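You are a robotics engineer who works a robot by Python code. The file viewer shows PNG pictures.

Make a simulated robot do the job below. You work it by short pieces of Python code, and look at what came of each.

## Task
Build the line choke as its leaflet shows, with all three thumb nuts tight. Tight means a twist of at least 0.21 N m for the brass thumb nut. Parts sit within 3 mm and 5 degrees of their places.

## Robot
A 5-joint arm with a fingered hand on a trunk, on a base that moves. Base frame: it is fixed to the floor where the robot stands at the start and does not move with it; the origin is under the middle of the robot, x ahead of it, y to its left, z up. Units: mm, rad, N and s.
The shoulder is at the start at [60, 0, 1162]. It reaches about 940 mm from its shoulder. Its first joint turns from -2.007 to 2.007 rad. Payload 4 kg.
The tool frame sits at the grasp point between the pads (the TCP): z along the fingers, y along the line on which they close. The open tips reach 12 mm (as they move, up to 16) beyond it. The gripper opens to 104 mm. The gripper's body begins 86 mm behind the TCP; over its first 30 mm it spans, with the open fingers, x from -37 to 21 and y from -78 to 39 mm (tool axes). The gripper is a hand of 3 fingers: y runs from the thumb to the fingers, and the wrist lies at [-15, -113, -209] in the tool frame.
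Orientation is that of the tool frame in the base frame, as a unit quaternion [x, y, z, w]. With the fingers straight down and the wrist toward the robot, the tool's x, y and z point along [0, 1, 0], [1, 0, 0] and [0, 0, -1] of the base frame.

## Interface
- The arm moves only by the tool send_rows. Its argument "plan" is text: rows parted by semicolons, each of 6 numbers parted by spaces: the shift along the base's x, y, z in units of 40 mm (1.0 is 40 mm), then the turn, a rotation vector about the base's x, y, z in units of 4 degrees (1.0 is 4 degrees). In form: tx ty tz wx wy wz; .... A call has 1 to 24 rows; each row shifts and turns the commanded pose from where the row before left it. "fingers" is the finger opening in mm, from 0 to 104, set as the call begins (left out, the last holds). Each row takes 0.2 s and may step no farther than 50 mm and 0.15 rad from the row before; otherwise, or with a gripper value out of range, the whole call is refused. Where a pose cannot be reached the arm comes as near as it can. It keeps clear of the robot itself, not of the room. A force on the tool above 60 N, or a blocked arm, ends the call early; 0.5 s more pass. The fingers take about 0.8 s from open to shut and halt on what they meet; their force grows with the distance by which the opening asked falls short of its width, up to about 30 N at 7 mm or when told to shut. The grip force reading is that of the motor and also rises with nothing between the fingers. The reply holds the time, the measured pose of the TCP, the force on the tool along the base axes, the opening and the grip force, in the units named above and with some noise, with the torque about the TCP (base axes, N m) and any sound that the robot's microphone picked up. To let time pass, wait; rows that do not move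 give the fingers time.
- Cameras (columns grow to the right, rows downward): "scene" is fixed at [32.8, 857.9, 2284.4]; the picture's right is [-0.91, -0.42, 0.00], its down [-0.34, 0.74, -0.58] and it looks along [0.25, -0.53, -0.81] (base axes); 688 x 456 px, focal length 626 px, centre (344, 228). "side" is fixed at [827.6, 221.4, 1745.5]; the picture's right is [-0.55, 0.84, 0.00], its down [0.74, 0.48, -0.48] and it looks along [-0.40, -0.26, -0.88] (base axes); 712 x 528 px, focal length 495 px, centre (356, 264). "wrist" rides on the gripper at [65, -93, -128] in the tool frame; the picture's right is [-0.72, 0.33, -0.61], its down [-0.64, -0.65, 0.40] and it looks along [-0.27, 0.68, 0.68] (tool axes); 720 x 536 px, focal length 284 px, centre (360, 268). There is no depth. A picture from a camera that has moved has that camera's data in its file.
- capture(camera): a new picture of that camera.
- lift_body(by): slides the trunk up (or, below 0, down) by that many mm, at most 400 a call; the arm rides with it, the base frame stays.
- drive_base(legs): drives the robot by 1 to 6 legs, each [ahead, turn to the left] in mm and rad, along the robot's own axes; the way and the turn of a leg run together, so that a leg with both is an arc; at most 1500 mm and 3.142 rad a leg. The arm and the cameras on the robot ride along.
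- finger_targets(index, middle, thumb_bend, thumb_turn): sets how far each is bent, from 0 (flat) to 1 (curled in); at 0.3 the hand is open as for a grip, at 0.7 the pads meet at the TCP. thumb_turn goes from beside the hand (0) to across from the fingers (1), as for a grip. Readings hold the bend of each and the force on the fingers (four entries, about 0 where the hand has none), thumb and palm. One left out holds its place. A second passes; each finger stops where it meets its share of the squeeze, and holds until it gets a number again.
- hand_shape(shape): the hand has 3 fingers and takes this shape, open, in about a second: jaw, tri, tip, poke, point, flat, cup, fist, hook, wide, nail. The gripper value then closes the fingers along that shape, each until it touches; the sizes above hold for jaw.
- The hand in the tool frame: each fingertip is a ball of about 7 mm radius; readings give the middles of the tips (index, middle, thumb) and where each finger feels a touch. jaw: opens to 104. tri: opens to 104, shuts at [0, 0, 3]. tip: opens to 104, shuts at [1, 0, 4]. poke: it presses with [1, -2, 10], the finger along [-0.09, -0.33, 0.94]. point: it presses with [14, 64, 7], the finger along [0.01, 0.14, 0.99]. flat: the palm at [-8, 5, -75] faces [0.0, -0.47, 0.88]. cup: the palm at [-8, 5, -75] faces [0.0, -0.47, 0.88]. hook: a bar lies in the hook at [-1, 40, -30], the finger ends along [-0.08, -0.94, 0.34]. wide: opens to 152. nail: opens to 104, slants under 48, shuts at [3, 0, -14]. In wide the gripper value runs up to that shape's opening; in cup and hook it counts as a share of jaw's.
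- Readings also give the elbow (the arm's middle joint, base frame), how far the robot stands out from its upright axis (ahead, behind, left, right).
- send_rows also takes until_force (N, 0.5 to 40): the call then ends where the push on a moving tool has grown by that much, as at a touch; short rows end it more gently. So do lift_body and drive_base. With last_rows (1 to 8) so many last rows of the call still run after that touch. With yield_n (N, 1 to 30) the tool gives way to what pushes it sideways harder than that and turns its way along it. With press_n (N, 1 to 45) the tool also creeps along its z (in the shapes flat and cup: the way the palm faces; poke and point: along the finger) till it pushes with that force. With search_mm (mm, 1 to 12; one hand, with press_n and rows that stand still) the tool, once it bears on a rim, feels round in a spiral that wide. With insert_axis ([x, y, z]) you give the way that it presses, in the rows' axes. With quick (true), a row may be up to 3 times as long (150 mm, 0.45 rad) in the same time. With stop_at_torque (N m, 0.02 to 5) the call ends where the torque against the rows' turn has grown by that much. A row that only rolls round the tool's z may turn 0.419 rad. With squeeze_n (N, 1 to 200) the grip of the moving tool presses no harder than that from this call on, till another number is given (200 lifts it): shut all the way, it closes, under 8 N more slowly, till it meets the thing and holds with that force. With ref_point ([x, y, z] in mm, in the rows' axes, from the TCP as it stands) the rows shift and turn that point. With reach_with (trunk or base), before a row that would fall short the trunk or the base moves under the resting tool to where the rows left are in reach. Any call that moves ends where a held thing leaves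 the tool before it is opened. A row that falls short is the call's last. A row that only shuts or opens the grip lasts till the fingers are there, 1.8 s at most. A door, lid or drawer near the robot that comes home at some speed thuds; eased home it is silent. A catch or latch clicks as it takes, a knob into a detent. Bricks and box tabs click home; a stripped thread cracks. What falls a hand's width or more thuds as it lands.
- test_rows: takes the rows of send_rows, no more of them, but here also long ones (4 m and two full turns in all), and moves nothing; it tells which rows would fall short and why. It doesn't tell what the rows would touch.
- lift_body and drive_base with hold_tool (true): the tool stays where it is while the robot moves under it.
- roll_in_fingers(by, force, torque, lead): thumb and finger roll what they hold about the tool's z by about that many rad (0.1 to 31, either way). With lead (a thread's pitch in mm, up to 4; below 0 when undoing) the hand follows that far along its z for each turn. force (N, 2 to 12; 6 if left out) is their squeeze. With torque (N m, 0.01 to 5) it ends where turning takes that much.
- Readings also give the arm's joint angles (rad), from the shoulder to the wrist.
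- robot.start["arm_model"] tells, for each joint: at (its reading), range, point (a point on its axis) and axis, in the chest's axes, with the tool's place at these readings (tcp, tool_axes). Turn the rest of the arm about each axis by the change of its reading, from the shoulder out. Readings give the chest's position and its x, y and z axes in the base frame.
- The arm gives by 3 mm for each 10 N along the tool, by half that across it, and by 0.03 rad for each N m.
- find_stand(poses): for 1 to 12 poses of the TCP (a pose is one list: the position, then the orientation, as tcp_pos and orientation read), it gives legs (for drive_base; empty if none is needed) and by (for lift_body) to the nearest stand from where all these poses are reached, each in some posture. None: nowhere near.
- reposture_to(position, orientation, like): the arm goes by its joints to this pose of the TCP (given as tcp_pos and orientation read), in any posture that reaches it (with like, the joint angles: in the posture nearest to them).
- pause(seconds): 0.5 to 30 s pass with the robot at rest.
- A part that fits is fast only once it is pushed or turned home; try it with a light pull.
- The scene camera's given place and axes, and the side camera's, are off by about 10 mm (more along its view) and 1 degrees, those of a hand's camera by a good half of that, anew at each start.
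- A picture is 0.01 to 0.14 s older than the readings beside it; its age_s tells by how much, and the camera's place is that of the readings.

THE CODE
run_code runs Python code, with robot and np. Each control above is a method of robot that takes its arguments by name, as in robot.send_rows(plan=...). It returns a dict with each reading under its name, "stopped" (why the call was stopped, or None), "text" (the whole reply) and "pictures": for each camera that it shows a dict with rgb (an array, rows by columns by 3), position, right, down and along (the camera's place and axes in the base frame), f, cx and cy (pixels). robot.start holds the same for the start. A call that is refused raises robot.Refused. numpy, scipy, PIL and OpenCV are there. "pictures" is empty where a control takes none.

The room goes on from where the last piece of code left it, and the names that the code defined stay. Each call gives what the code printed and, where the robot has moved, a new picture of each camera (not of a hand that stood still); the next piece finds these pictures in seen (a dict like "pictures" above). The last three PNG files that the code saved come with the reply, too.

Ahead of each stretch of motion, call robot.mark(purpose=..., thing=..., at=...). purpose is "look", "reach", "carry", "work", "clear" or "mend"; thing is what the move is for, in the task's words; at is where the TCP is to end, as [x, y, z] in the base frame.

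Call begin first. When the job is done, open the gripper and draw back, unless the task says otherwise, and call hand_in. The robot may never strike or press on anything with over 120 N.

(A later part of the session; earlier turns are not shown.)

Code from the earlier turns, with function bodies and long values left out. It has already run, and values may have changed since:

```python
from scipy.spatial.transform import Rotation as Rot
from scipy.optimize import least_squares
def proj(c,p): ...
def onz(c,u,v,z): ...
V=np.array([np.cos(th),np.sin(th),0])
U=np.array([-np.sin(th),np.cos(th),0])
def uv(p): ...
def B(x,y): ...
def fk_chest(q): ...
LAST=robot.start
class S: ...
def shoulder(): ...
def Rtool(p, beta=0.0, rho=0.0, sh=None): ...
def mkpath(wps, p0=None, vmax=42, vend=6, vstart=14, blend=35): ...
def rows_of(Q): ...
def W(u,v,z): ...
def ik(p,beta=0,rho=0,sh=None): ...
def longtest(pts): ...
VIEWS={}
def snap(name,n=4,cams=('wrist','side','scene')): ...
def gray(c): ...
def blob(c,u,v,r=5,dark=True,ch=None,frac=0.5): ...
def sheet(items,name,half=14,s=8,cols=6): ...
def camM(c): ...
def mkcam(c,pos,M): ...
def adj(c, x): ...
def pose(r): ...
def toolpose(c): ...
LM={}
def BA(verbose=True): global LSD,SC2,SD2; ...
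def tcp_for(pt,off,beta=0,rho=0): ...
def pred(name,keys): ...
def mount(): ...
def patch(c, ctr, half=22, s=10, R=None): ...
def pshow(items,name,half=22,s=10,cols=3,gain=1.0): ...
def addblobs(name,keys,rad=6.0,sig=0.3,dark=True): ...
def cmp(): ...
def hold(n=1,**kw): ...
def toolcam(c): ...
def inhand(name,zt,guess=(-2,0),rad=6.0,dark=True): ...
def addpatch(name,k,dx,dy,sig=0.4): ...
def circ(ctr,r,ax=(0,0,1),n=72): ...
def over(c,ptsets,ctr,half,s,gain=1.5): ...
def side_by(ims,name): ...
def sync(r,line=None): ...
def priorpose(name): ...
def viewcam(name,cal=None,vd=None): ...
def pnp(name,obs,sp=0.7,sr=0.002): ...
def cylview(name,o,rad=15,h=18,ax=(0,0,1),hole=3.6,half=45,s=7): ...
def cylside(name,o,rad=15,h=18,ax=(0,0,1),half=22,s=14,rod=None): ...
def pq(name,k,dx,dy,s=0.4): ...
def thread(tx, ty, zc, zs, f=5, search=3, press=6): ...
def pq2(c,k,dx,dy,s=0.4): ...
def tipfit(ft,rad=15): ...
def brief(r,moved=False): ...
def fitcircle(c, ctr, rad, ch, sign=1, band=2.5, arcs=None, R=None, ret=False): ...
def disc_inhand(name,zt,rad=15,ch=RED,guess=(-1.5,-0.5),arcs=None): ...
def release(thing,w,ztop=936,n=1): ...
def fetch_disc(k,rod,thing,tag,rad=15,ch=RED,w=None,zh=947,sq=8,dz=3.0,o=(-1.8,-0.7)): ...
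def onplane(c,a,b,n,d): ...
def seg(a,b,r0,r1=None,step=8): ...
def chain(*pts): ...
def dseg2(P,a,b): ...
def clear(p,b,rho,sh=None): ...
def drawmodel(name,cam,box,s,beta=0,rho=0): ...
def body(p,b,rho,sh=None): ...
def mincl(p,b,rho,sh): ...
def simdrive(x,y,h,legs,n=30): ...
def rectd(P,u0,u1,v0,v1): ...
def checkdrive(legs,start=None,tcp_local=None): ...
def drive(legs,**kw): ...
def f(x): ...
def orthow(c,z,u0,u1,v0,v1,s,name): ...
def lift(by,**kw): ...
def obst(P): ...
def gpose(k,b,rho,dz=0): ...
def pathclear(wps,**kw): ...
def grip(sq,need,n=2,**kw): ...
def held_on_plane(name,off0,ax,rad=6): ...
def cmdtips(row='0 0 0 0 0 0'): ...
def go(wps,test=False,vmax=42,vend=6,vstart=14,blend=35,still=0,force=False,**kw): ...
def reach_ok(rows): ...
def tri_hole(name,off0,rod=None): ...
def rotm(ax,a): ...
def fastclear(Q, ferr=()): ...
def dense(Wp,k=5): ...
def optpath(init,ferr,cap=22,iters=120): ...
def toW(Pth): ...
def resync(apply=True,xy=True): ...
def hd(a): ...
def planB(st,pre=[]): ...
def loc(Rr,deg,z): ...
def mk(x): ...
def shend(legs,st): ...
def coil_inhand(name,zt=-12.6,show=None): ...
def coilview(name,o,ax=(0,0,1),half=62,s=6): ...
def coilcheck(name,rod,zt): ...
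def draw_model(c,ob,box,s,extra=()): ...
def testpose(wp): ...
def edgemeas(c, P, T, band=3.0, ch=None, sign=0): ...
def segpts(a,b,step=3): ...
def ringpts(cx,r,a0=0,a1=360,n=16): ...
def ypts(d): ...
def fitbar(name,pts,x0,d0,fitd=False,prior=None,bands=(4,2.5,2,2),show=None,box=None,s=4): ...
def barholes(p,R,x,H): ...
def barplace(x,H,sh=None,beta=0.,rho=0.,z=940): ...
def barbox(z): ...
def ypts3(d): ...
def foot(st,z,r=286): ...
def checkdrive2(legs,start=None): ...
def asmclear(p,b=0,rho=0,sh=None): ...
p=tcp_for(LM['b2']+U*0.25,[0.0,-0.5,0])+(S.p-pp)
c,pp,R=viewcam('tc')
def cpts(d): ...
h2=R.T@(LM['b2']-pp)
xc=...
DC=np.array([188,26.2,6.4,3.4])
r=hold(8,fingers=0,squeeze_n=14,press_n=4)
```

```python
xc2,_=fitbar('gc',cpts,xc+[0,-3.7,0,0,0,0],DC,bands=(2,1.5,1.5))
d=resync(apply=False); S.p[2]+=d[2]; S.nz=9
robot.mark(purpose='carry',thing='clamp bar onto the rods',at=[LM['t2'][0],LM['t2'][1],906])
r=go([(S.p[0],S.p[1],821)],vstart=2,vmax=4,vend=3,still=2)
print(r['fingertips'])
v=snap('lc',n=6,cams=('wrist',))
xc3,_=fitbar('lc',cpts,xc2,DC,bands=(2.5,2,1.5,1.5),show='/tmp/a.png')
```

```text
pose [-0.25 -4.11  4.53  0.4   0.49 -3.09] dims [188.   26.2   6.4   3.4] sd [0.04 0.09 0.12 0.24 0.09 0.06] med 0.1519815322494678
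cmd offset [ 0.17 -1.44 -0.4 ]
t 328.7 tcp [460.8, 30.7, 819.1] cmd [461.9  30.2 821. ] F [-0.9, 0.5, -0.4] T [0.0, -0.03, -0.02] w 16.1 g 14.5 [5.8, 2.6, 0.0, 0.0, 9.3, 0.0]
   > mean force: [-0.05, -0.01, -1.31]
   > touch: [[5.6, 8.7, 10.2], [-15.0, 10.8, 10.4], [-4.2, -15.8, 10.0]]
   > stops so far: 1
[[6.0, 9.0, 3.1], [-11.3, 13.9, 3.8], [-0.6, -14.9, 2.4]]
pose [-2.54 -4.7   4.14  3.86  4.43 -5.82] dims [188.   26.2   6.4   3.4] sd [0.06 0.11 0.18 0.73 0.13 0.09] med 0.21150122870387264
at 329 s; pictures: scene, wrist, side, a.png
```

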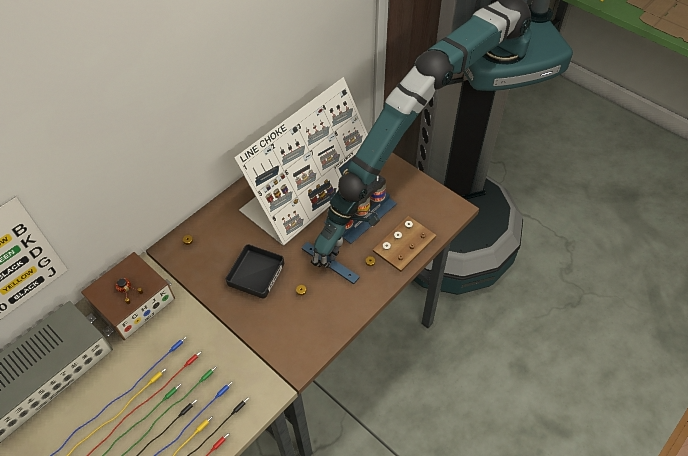

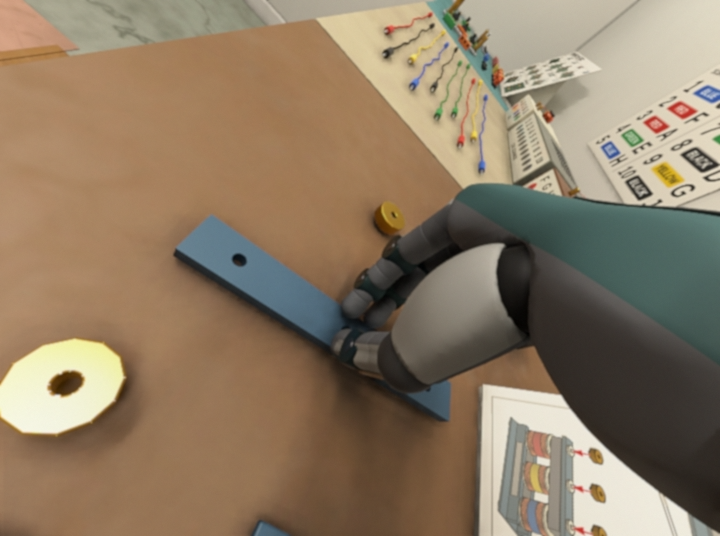

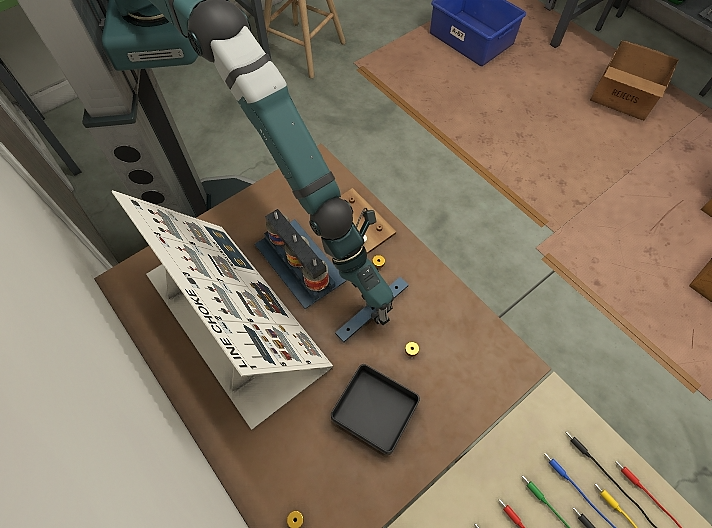

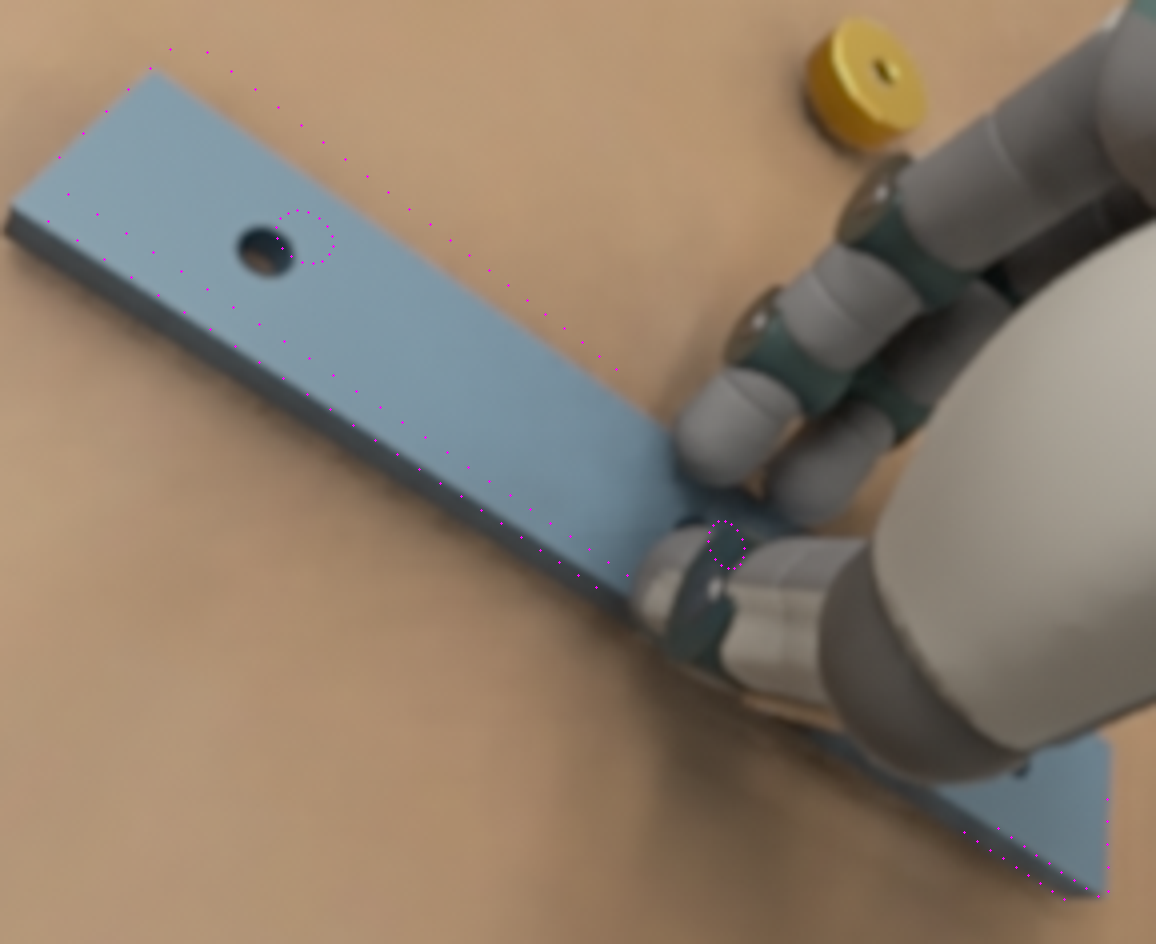

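```python
def cpts2(d):
    L,Wd,H,rh=d; l,w=L/2,Wd/2
    E=[segpts((l-3,w,0),(26,w,0)),segpts((l,-w+3,0),(l,w-3,0)),segpts((l-3,-w,0),(14,-w,0)),segpts((l-3,-w,H),(14,-w,H)),
       segpts((-l+3,-w,H),(-54,-w,H)),segpts((-l,-w+2,0),(-l,w-2,0)),segpts((-l+3,-w,0),(-54,-w,0)),ringpts(70,rh)]
    return np.vstack([e[0] for e in E]),np.vstack([e[1] for e in E])
tc=toolcam(VIEWS['lc']['wrist'])
def initbar(tc,px,x0,d=DC):
    L,Wd,H,rh=d; M={'fl':(L/2,Wd/2,0),'nl':(L/2,-Wd/2,0),'nr':(-L/2,-Wd/2,0),'fr':(-L/2,Wd/2,0),'h3':(70,0,0),'h2':(0,0,0),'h1':(-70,0,0)}
    P=np.array([M[k] for k in px]); Q=np.array(list(px.values()),float)
    return least_squares(lambda x:np.r_[(proj(tc,Rot.from_rotvec(np.radians(x[3:])).apply(P)+x[:3])-Q).ravel(),(x-x0)/8],x0).x
x0=initbar(tc,{'fl':(210,215.5),'nl':(174.5,249.5),'h3':(238.5,260.5),'nr':(448.5,421),'fr':(450,383)},xc2); print(x0)
xc3,_=fitbar('lc',cpts2,x0,DC,bands=(2,1.5,1.5),show='/tmp/a.png')
c,pp,R=viewcam('lc'); print([uv(h).round(1) for h in barholes(pp,R,xc3,0)[0]],pp)
print(r['text'])
```

```text
[-0.07 -3.34 11.24  1.27 -0.4  -4.85]
pose [-0.53 -4.85  8.16  2.7   1.01 -5.42] dims [188.   26.2   6.4   3.4] sd [0.08 0.18 0.3  0.37 0.17 0.11] med 0.1864119753063187
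[array([172.7, 499.5, 810.4]), array([167. , 429.8, 811.6]), array([161.4, 360. , 812.7])] [461.42  30.01 819.71]
time_s: 328.7
tcp_pos: [460.8, 30.7, 819.1]
orientation: [0.163, 0.987, -0.001, 0.003]
ft_force: [-0.9, 0.5, -0.4]
mean force: [-0.05, -0.01, -1.31]
ft_torque: [0.0, -0.03, -0.02]
width: 16.1
gripper_force: 14.5
shape: jaw
bend: [0.7, 0.66, 0.63, 1.0]
finger forces: [5.8, 2.6, 0.0, 0.0, 9.3, 0.0]
fingertips: [[6.0, 9.0, 3.1], [-11.3, 13.9, 3.8], [-0.6, -14.9, 2.4]]
touch: [[5.6, 8.7, 10.2], [-15.0, 10.8, 10.4], [-4.2, -15.8, 10.0]]
joint angles: [1.038, 1.382, 0.0, 0.885, 0.0, 0.229, -0.009]
elbow: [340.5, -364.0, 1228.3]
joints allow a turn about the tool's z of: [0.0, 0.0]
trunk travel left (down, up): [-714.0, 276.0]
robot x, y, heading: [265.0, -728.5, 2.273]
stands out: [493.0, 286.0, 326.0, 696.0]
chest position: [269.8, -729.1, 1202.1]
chest axes: [[-0.6487, 0.761, -0.0001], [-0.761, -0.6487, 0.0003], [0.0001, 0.0002, 1.0]]
stops so far: 1
at 329 s; pictures: a.png
```

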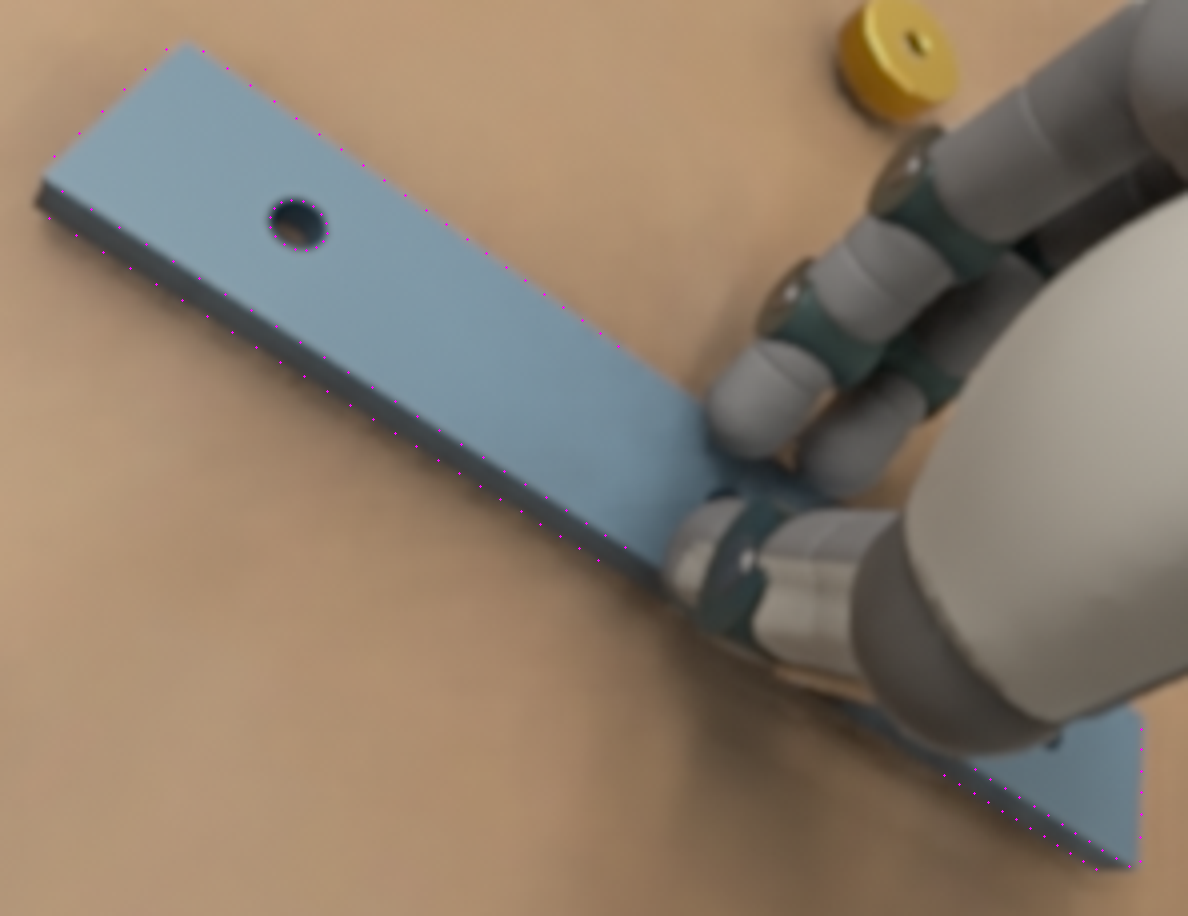

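```python
robot.mark(purpose='mend',thing='clamp bar: set down and grip anew with the nails',at=[S.p[0],S.p[1],793])
r=go([(S.p[0],S.p[1],816.5)],vstart=2,vmax=2,vend=2)
r=go([(S.p[0],S.p[1],817.5),(S.p[0],S.p[1],828)],vstart=1,vmax=7,vend=5,blend=0.4,fingers=44)
r=robot.hand_shape(shape='nail'); brief(r); print(r['fingertips'])
v=snap('nc',n=6,cams=('wrist','side')); c,pp,R=viewcam('nc'); tc=toolcam(VIEWS['nc']['wrist'])
pshow([(c,LM['b2']-3*U,[3.75],'b2')],'/tmp/a.png',half=100,s=4,gain=1.2)
```

```text
t 329.7 tcp [464.2, 29.7, 817.0] cmd [461.9  30.2 816.5] F [-0.7, -1.1, 1.0] T [0.03, -0.01, -0.01] w 16.3 g 14.0 [6.7, 2.5, 0.0, 0.0, 9.8, 0.0]
   > touch: [[5.6, 9.3, 10.3], [-14.9, 11.2, 10.1], [-4.4, -15.9, 9.6]]
   > stops so far: 1
t 331.3 tcp [461.3, 29.2, 828.0] cmd [461.9  30.2 828. ] F [-1.0, 0.4, -0.3] T [-0.01, 0.01, 0.01] w 44.3 g 0.1 [0.1, 0.1, 0.1, 0.1, 0.0, 0.0]
   > stops so far: 1
t 332.2 tcp [461.3, 29.2, 827.8] cmd [461.9  30.2 828. ] F [-0.1, 0.4, 0.2] T [0.02, -0.01, -0.02] w 97.3 g 0.0 [0.1, 0.1, 0.0, 0.0, 0.0, 0.0]
   > stops so far: 1
[[0.2, 58.8, 2.2], [-8.9, -4.2, -43.8], [-0.4, -57.7, 2.1]]
at 335 s; pictures: scene, wrist, side, a.png
```

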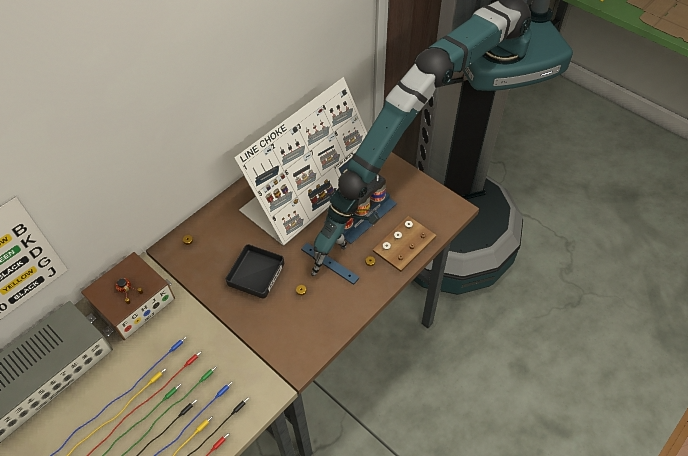

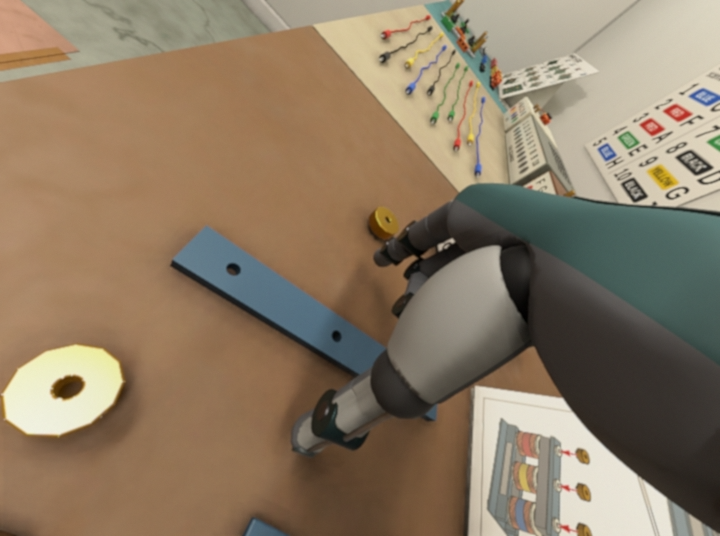

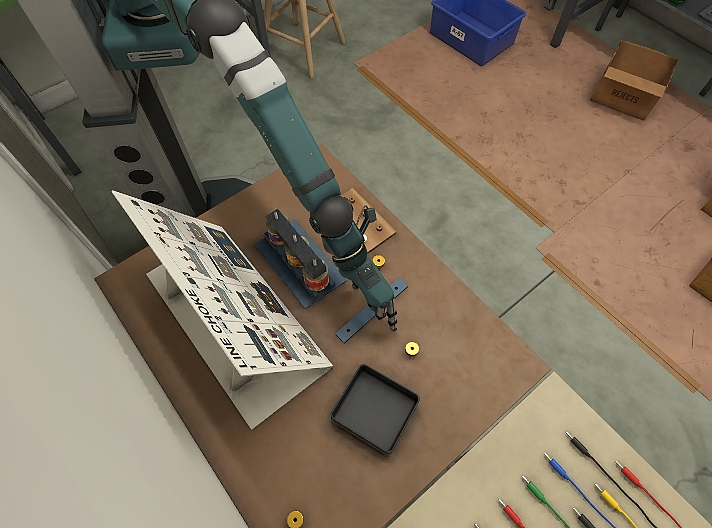

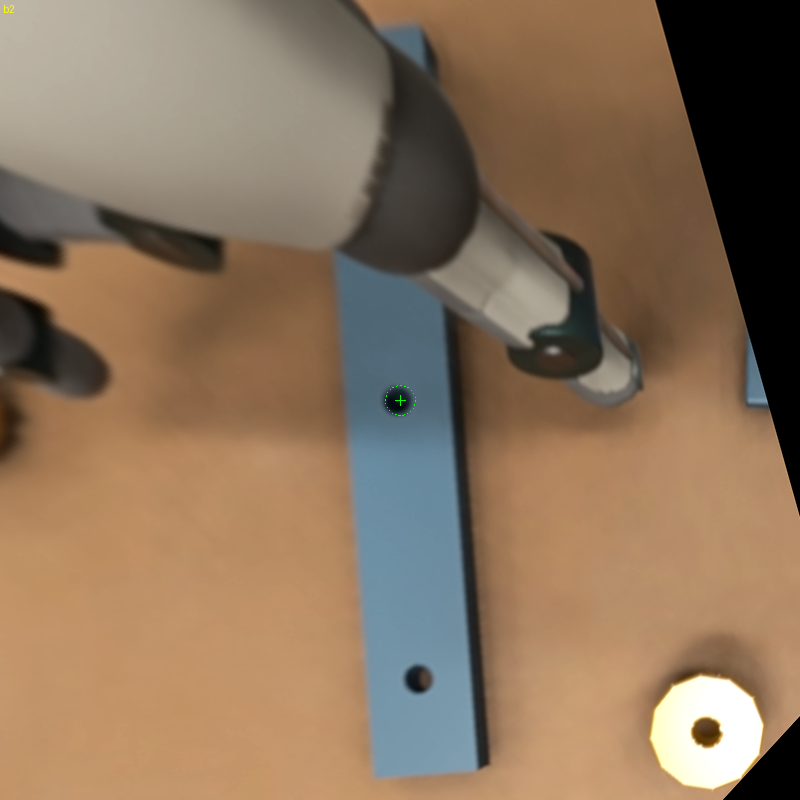

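```python
h2w=onz(c,*blob(c,*proj(c,LM['b2']-3*U),r=9),807.0); h3w=onz(c,*blob(c,*proj(c,W(162.3,360.8,807)),r=10),807.0); print(uv(h2w),uv(h3w))
p=tcp_for(h2w,[2.0,-1.4,0])+(S.p-pp); print(p,S.p)
def asmclear2(p,b=0,rho=0,sh=None):
    o,k=body(p,b,rho,sh); out=[]
    for n,P in o.items():
        u,v_,z,rr=P[:,:3]@U,P[:,:3]@V,P[:,2],P[:,3]
        for (u0,u1,v0,v1,z1) in ((-110,70,466,502,905),(-118,78,455,512,873),(-94,54,478,489,917)):
            out.append((round(float((np.sqrt(np.maximum(0,np.maximum(u0-u,u-u1))**2+np.maximum(0,np.maximum(v0-v_,v_-v1))**2+np.maximum(0,z-z1)**2)-rr).min())),n))
    return sorted(out)[:3]
print(asmclear2((p[0],p[1],791)),ik((p[0],p[1],791))['D'])
r=go([(p[0],p[1],818),(p[0],p[1],799)],blend=5,vmax=7,vstart=3,vend=4,fingers=40)
print(r['fingertips'])
r=go([(p[0],p[1],787)],vmax=1.5,vstart=1.5,vend=1.5,until_force=3); print(r['fingertips'])
v=snap('tn',n=6,cams=('wrist',)); c,pp,R=viewcam('tn'); h2=R.T@(h2w-pp)
xn,_=fitbar('tn',cpts,np.r_[h2,0,0,-5],DC,prior=[3,3,1,0.3,0.3,3],bands=(2,1.5,1.5),show='/tmp/a.png')
```

```text
[167.68 430.42 807.  ] [162.56 360.73 807.  ]
[463.82  27.63 807.25] [461.94  30.25 828.  ]
[(17, 'roll'), (27, 'roll'), (35, 'roll')] 666.6560394407873
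t 338.7 tcp [463.8, 26.1, 799.8] cmd [463.8  27.6 799. ] F [0.4, 0.9, -0.1] T [0.01, 0.01, -0.01] w 38.7 g 0.2 [0.0, 0.1, 0.0, 0.0, 0.1, 0.0]
   > stops so far: 1
[[1.7, 23.7, -15.0], [-9.4, -3.7, -48.7], [0.8, -24.0, -16.1]]
t 340.5 tcp [464.4, 25.8, 792.9] cmd [463.8  27.6 792.9] F [0.0, -1.1, 1.5] T [0.03, 0.01, 0.0] w 40.3 g 0.0 [1.9, 0.0, 0.0, 0.0, 0.1, 0.1]
   > touch: [[4.8, 23.3, -6.8], -, -]
   > stops so far: 1
   > stopped in row 7: the force on the tool changed by as much as was asked; the commanded pose now lies on the row's line, as far along as the tool got
[[1.0, 27.0, -13.8], [-9.4, -3.8, -46.8], [1.3, -28.3, -15.6]]
pose [  3.03  -0.17 -14.05   0.28   0.57  -5.44] dims [188.   26.2   6.4   3.4] sd [0.04 0.08 0.09 0.18 0.08 0.07] med 0.1607620985835492
at 340 s; pictures: scene, wrist, side, a.png
```

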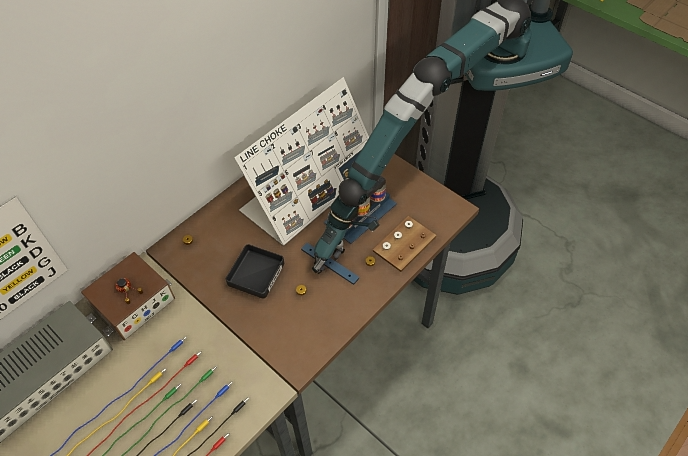

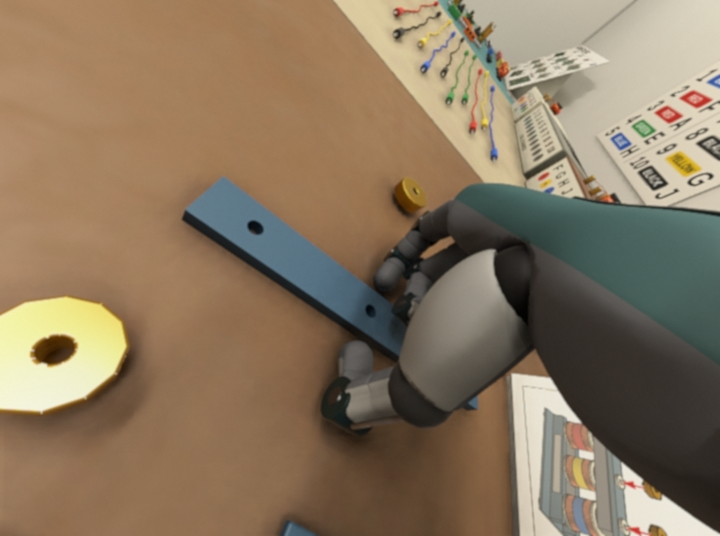

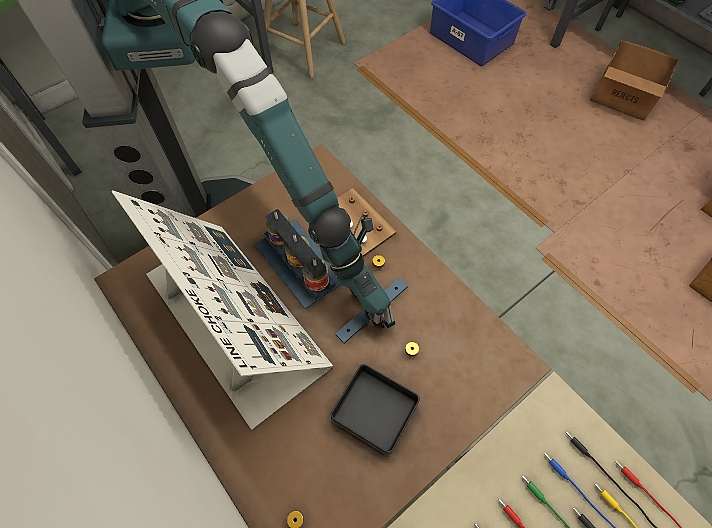

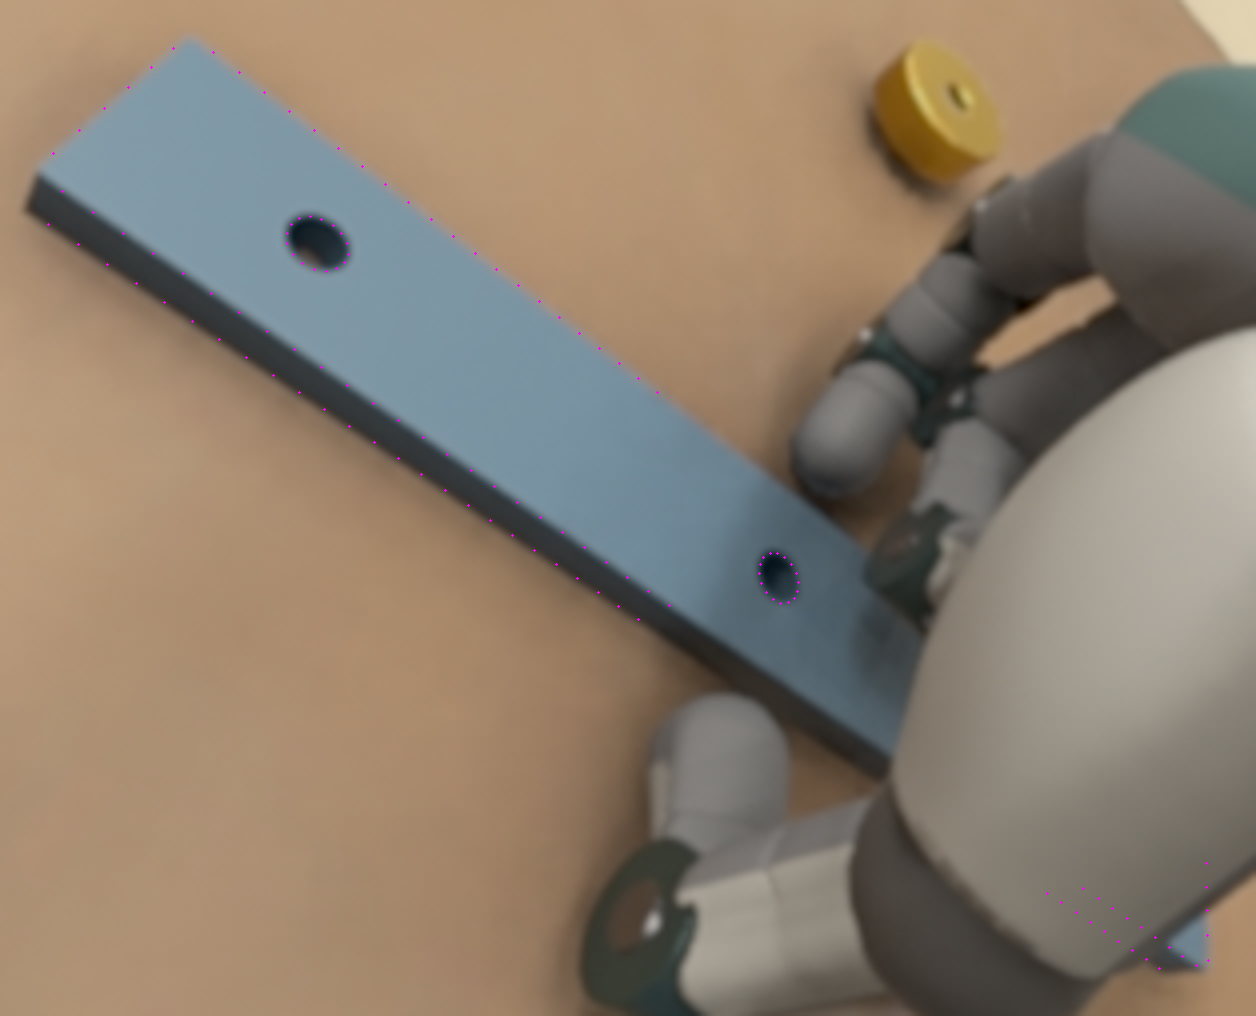

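```python
r=hold(9,fingers=0,squeeze_n=14,press_n=4)
print(r['fingertips'],r['bend'])
v=snap('gn',n=6,cams=('wrist',)); tc=toolcam(VIEWS['gn']['wrist'])
```

```text
t 343.9 tcp [464.0, 26.4, 793.0] cmd [463.8  27.6 792.9] F [0.7, -0.7, 4.3] T [0.05, 0.0, 0.01] w 20.5 g 14.4 [16.4, 0.0, 0.0, 0.1, 15.0, 0.1]
   > mean force: [1.23, -1.28, 4.53]
   > touch: [[0.1, 12.0, -8.7], -, [0.8, -14.8, -11.9]]
   > stops so far: 1
[[0.9, 16.9, -14.5], [-8.7, -3.2, -58.6], [3.4, -20.2, -15.1]] [0.72, 1.0, 0.5, 1.0]
at 344 s; pictures: scene, wrist, side
```

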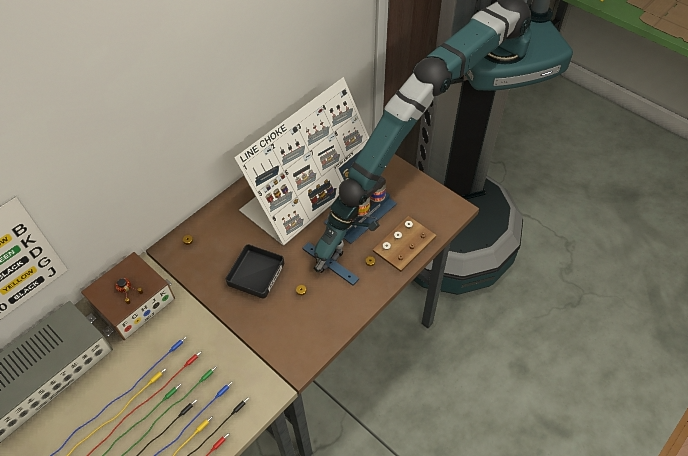

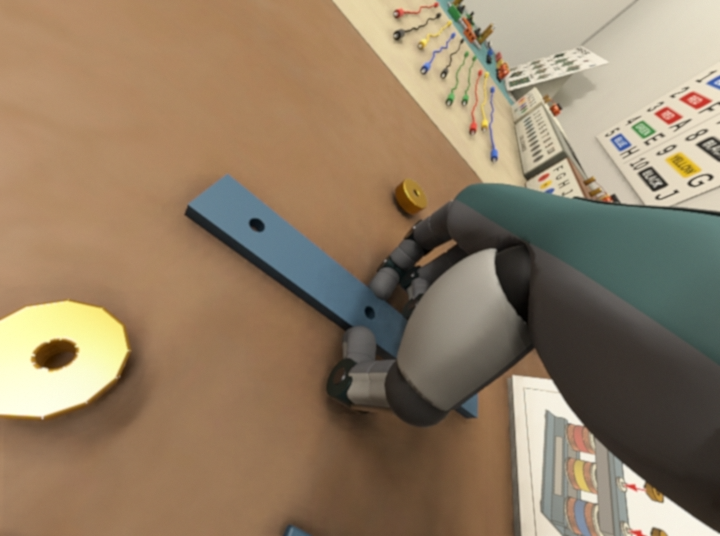

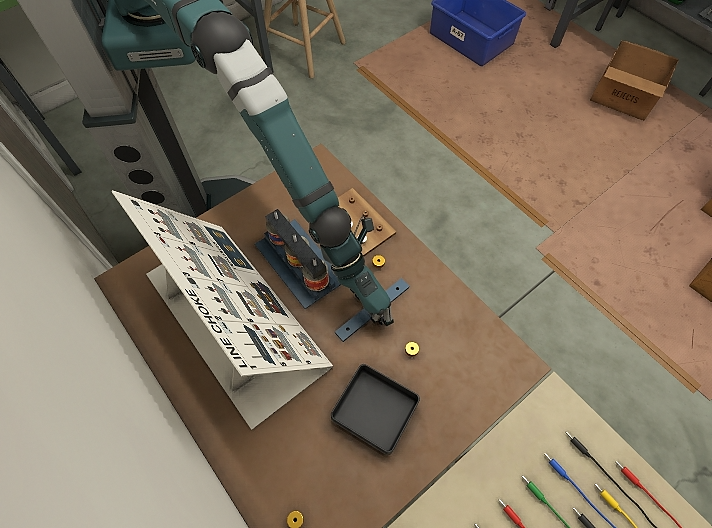

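```python
def cpts3(d):
    L,Wd,H,rh=d; l,w=L/2,Wd/2
    E=[segpts((l-3,w,0),(26,w,0)),segpts((l,-w+3,0),(l,w-3,0)),segpts((l-3,-w,0),(18,-w,0)),segpts((l-3,-w,H),(18,-w,H)),
       segpts((-l+2,-w,H),(-80,-w,H),2),segpts((-l,-w+2,0),(-l,0,0),2),segpts((-l+2,-w,0),(-82,-w,0),2),ringpts(70,rh),ringpts(0,rh)]
    return np.vstack([e[0] for e in E]),np.vstack([e[1] for e in E])
x0=initbar(tc,{'fl':(226.5,175),'nl':(187,205),'h3':(257,225),'h2':(370,312.5),'nr':(478,416)},xn)
xn1,_=fitbar('gn',cpts3,x0,DC,prior=[3,3,1,0.5,0.5,3],bands=(2,1.5,1.5))
d=resync(apply=False); S.p[2]+=d[2]; S.nz=9
robot.mark(purpose='carry',thing='clamp bar onto the rods',at=[LM['t2'][0],LM['t2'][1],888])
r=go([(S.p[0],S.p[1],804)],vstart=2,vmax=4,vend=3,still=2)
print(r['fingertips'])
v=snap('ln',n=6,cams=('wrist',))
xn2,_=fitbar('ln',cpts3,xn1,DC,bands=(3,2,1.5,1.5),show='/tmp/a.png')
```

```text
pose [  3.18  -1.43 -14.13   0.51   0.51  -3.05] dims [188.   26.2   6.4   3.4] sd [0.04 0.09 0.09 0.2  0.08 0.07] med 0.17317970721586948
cmd offset [ 0.07 -1.21 -1.41]
t 345.1 tcp [463.5, 26.7, 803.0] cmd [463.8  27.6 804. ] F [0.2, -0.1, -0.5] T [0.02, -0.02, -0.03] w 19.9 g 13.7 [12.5, 0.1, 0.1, 0.1, 12.8, 0.0]
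   > mean force: [0.56, -0.27, -1.32]
   > touch: [[-0.6, 11.9, -10.8], -, [1.1, -13.9, -9.1]]
   > stops so far: 1
[[1.9, 17.4, -12.9], [-8.7, -3.2, -58.6], [3.3, -19.0, -14.5]]
pose [  3.39  -0.98 -13.67   1.88  -0.3   -1.79] dims [188.   26.2   6.4   3.4] sd [0.05 0.09 0.1  0.2  0.08 0.07] med 0.18431104936219128
at 345 s; pictures: scene, wrist, side, a.png
```

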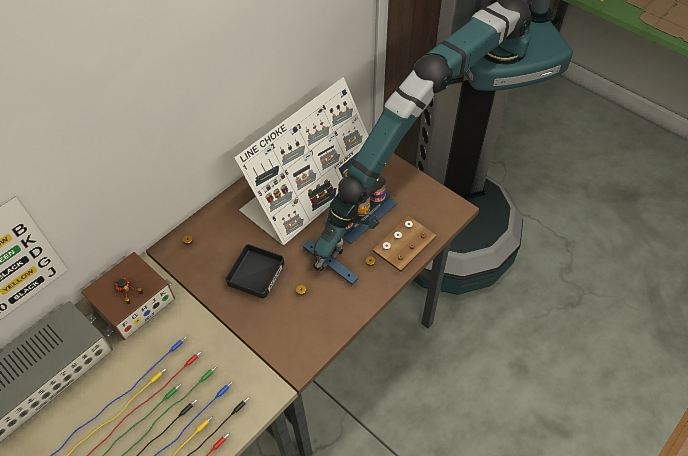

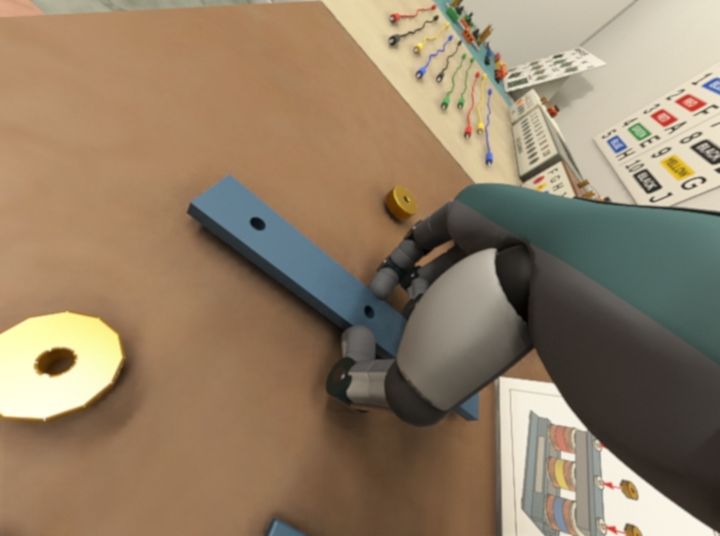

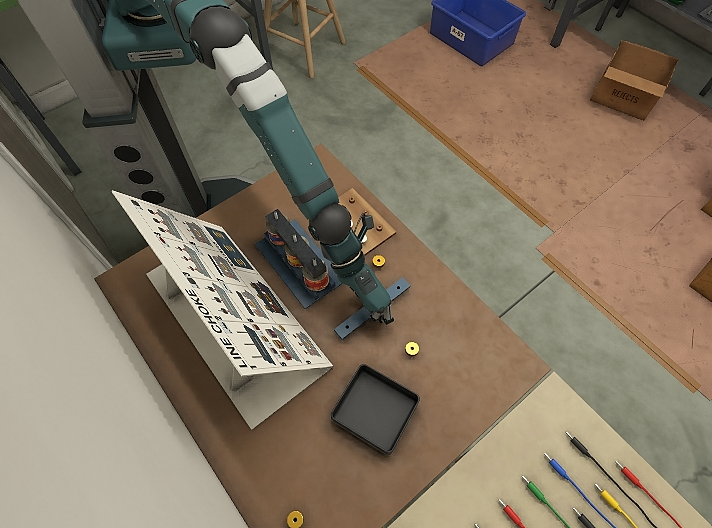

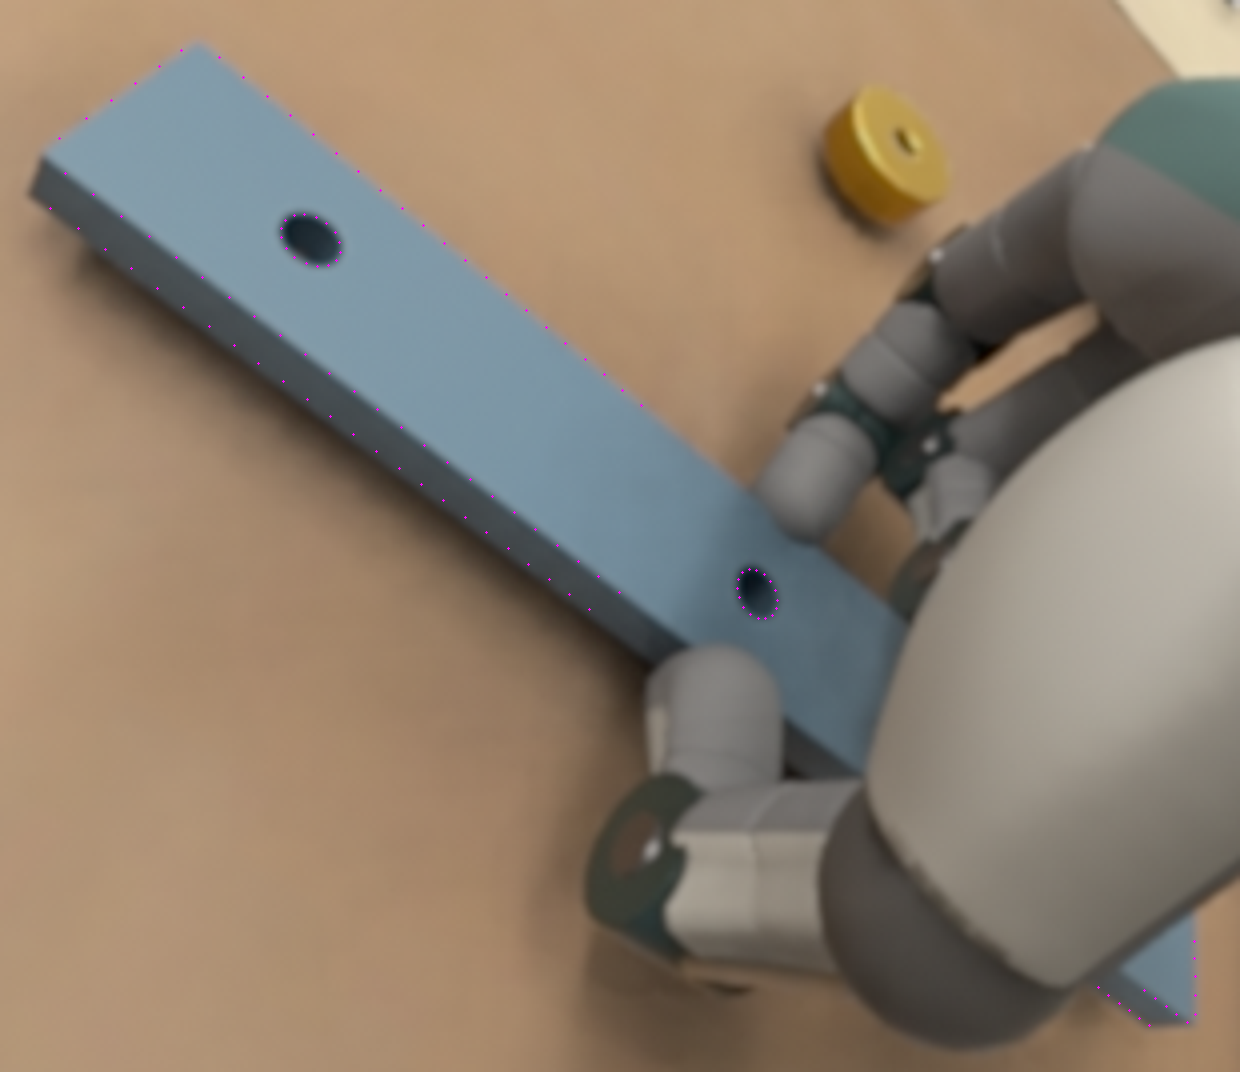

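```python
e=loc(490,-61,935); print(uv(e))
wp=[(S.p[0],S.p[1],900),tuple(W(120,432,935)),e]
pathclear(wp,blend=40)
r=go(wp,blend=40,vstart=6,vmax=34,vend=5,still=1)
print(r['fingertips'])
v=snap('dn',n=6,cams=('wrist',))
xn3,_=fitbar('dn',cpts3,xn2,DC,bands=(2,1.5,1.5),show='/tmp/a.png')
st=LAST['robot x, y, heading']
legs=[(20,0.55),(160,0)]; P=checkdrive2(legs)
legs2=[(400*np.radians(111),-np.radians(111))]; checkdrive2(legs2,P[-1]);
```

```text
[-88.88 452.37 935.  ]
min ((114.0, 'fing-leaf'), [170.0, 432.0, 809.0], 661) D 381 661
t 348.3 tcp [402.6, -228.8, 934.7] cmd [ 402.4 -225.   935. ] F [0.3, -0.3, -1.0] T [0.0, 0.0, 0.01] w 19.8 g 14.1 [13.5, 0.0, 0.1, 0.0, 13.6, 0.0]
   > touch: [[-1.0, 12.0, -8.9], -, [-0.4, -13.9, -10.0]]
   > stops so far: 1
[[1.9, 17.4, -12.9], [-8.7, -3.2, -58.6], [1.9, -19.3, -14.6]]
pose [  2.8   -0.65 -12.43  -0.02  -1.48  -0.62] dims [188.   26.2   6.4   3.4] sd [0.09 0.12 0.14 0.56 0.15 0.12] med 0.4415011828856586
end [-604.  299.] h -89.8 sh [-604.  239.] wheel-R 7.0 wheel-L 708.0 wheel-wall 118.0 round-R 57.0 round-wall 75.0
end [-60. -73.] h 21.2 sh [ -4. -51.] wheel-R 17.0 wheel-L 534.0 wheel-wall 454.0 round-R 57.0 round-wall 280.0
at 348 s; pictures: scene, wrist, side, a.png
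```

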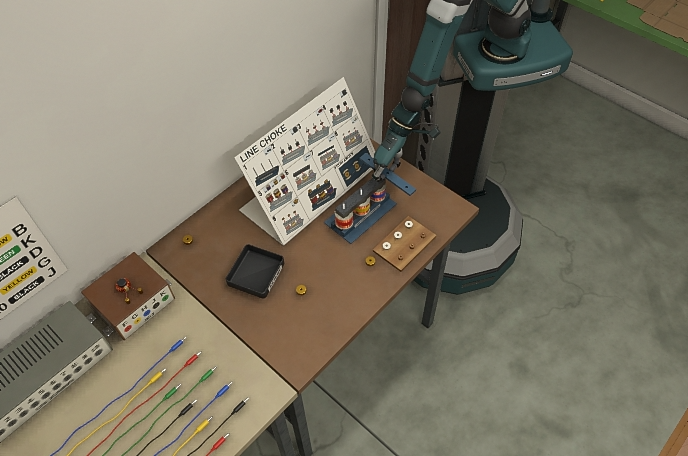

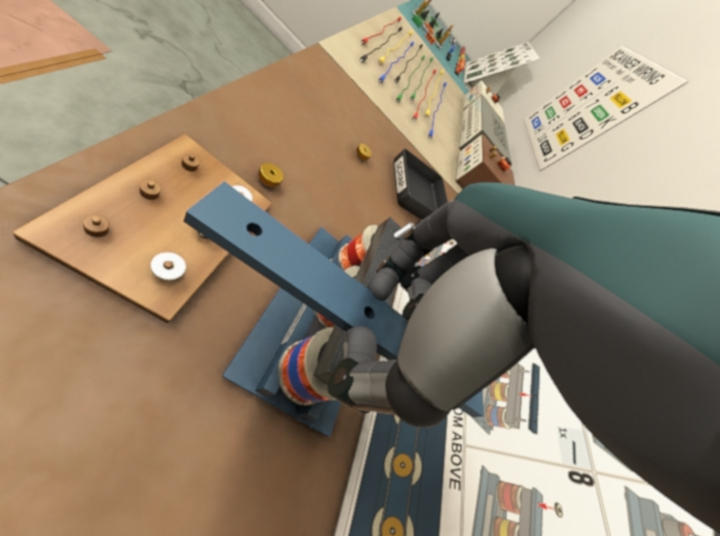

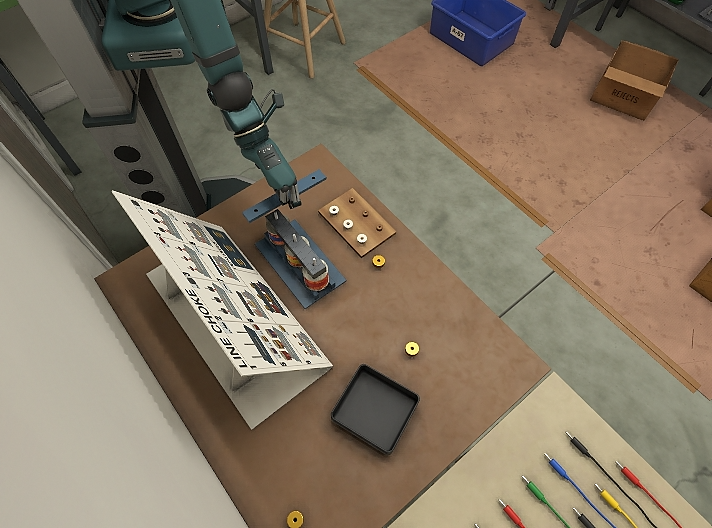

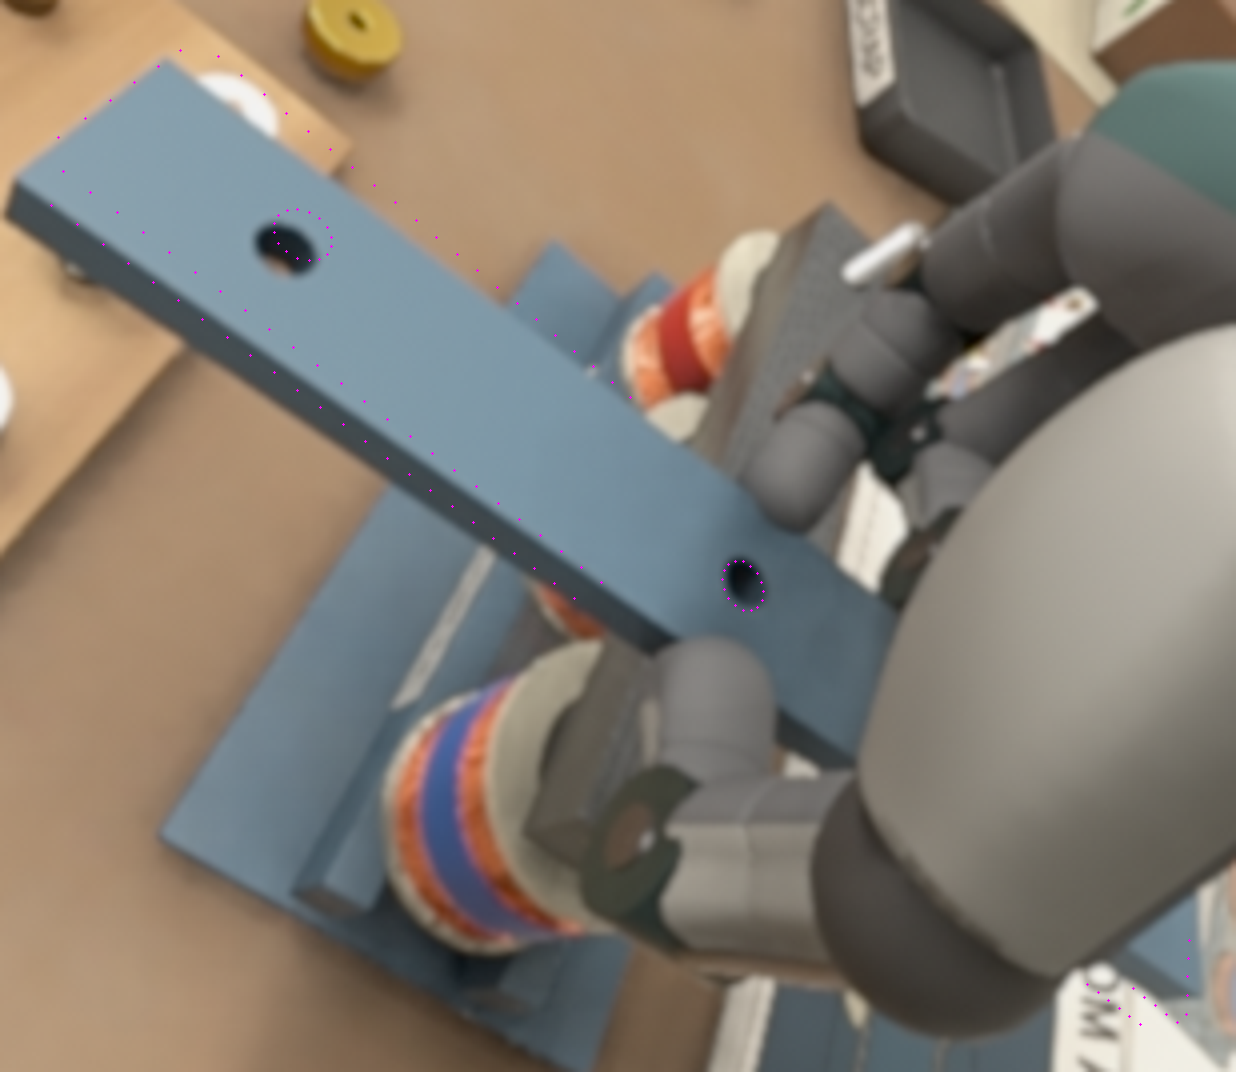

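```python
tc=toolcam(VIEWS['dn']['wrist'])
b3=blob(tc,255,229,r=12); b2=blob(tc,369.5,312.5,r=10); print(b3,b2)
x0=initbar(tc,{'fl':(224.5,181.5),'nl':(186.5,211.5),'h3':b3,'h2':b2,'nr':(484,416)},xn2); print(x0)
xn3,_=fitbar('dn',cpts3,x0,DC,bands=(2,1.5,1.5),show='/tmp/a.png')
```

```text
(254.44057726690622, 229.09086686218114) (369.0173242160349, 312.2595919662471)
[  3.21  -0.15 -12.8    2.11  -2.66  -3.04]
pose [  3.03  -0.87 -13.28   1.82  -2.19  -3.17] dims [188.   26.2   6.4   3.4] sd [0.05 0.1  0.11 0.23 0.1  0.08] med 0.2748161083521584
at 348 s; pictures: a.png
```

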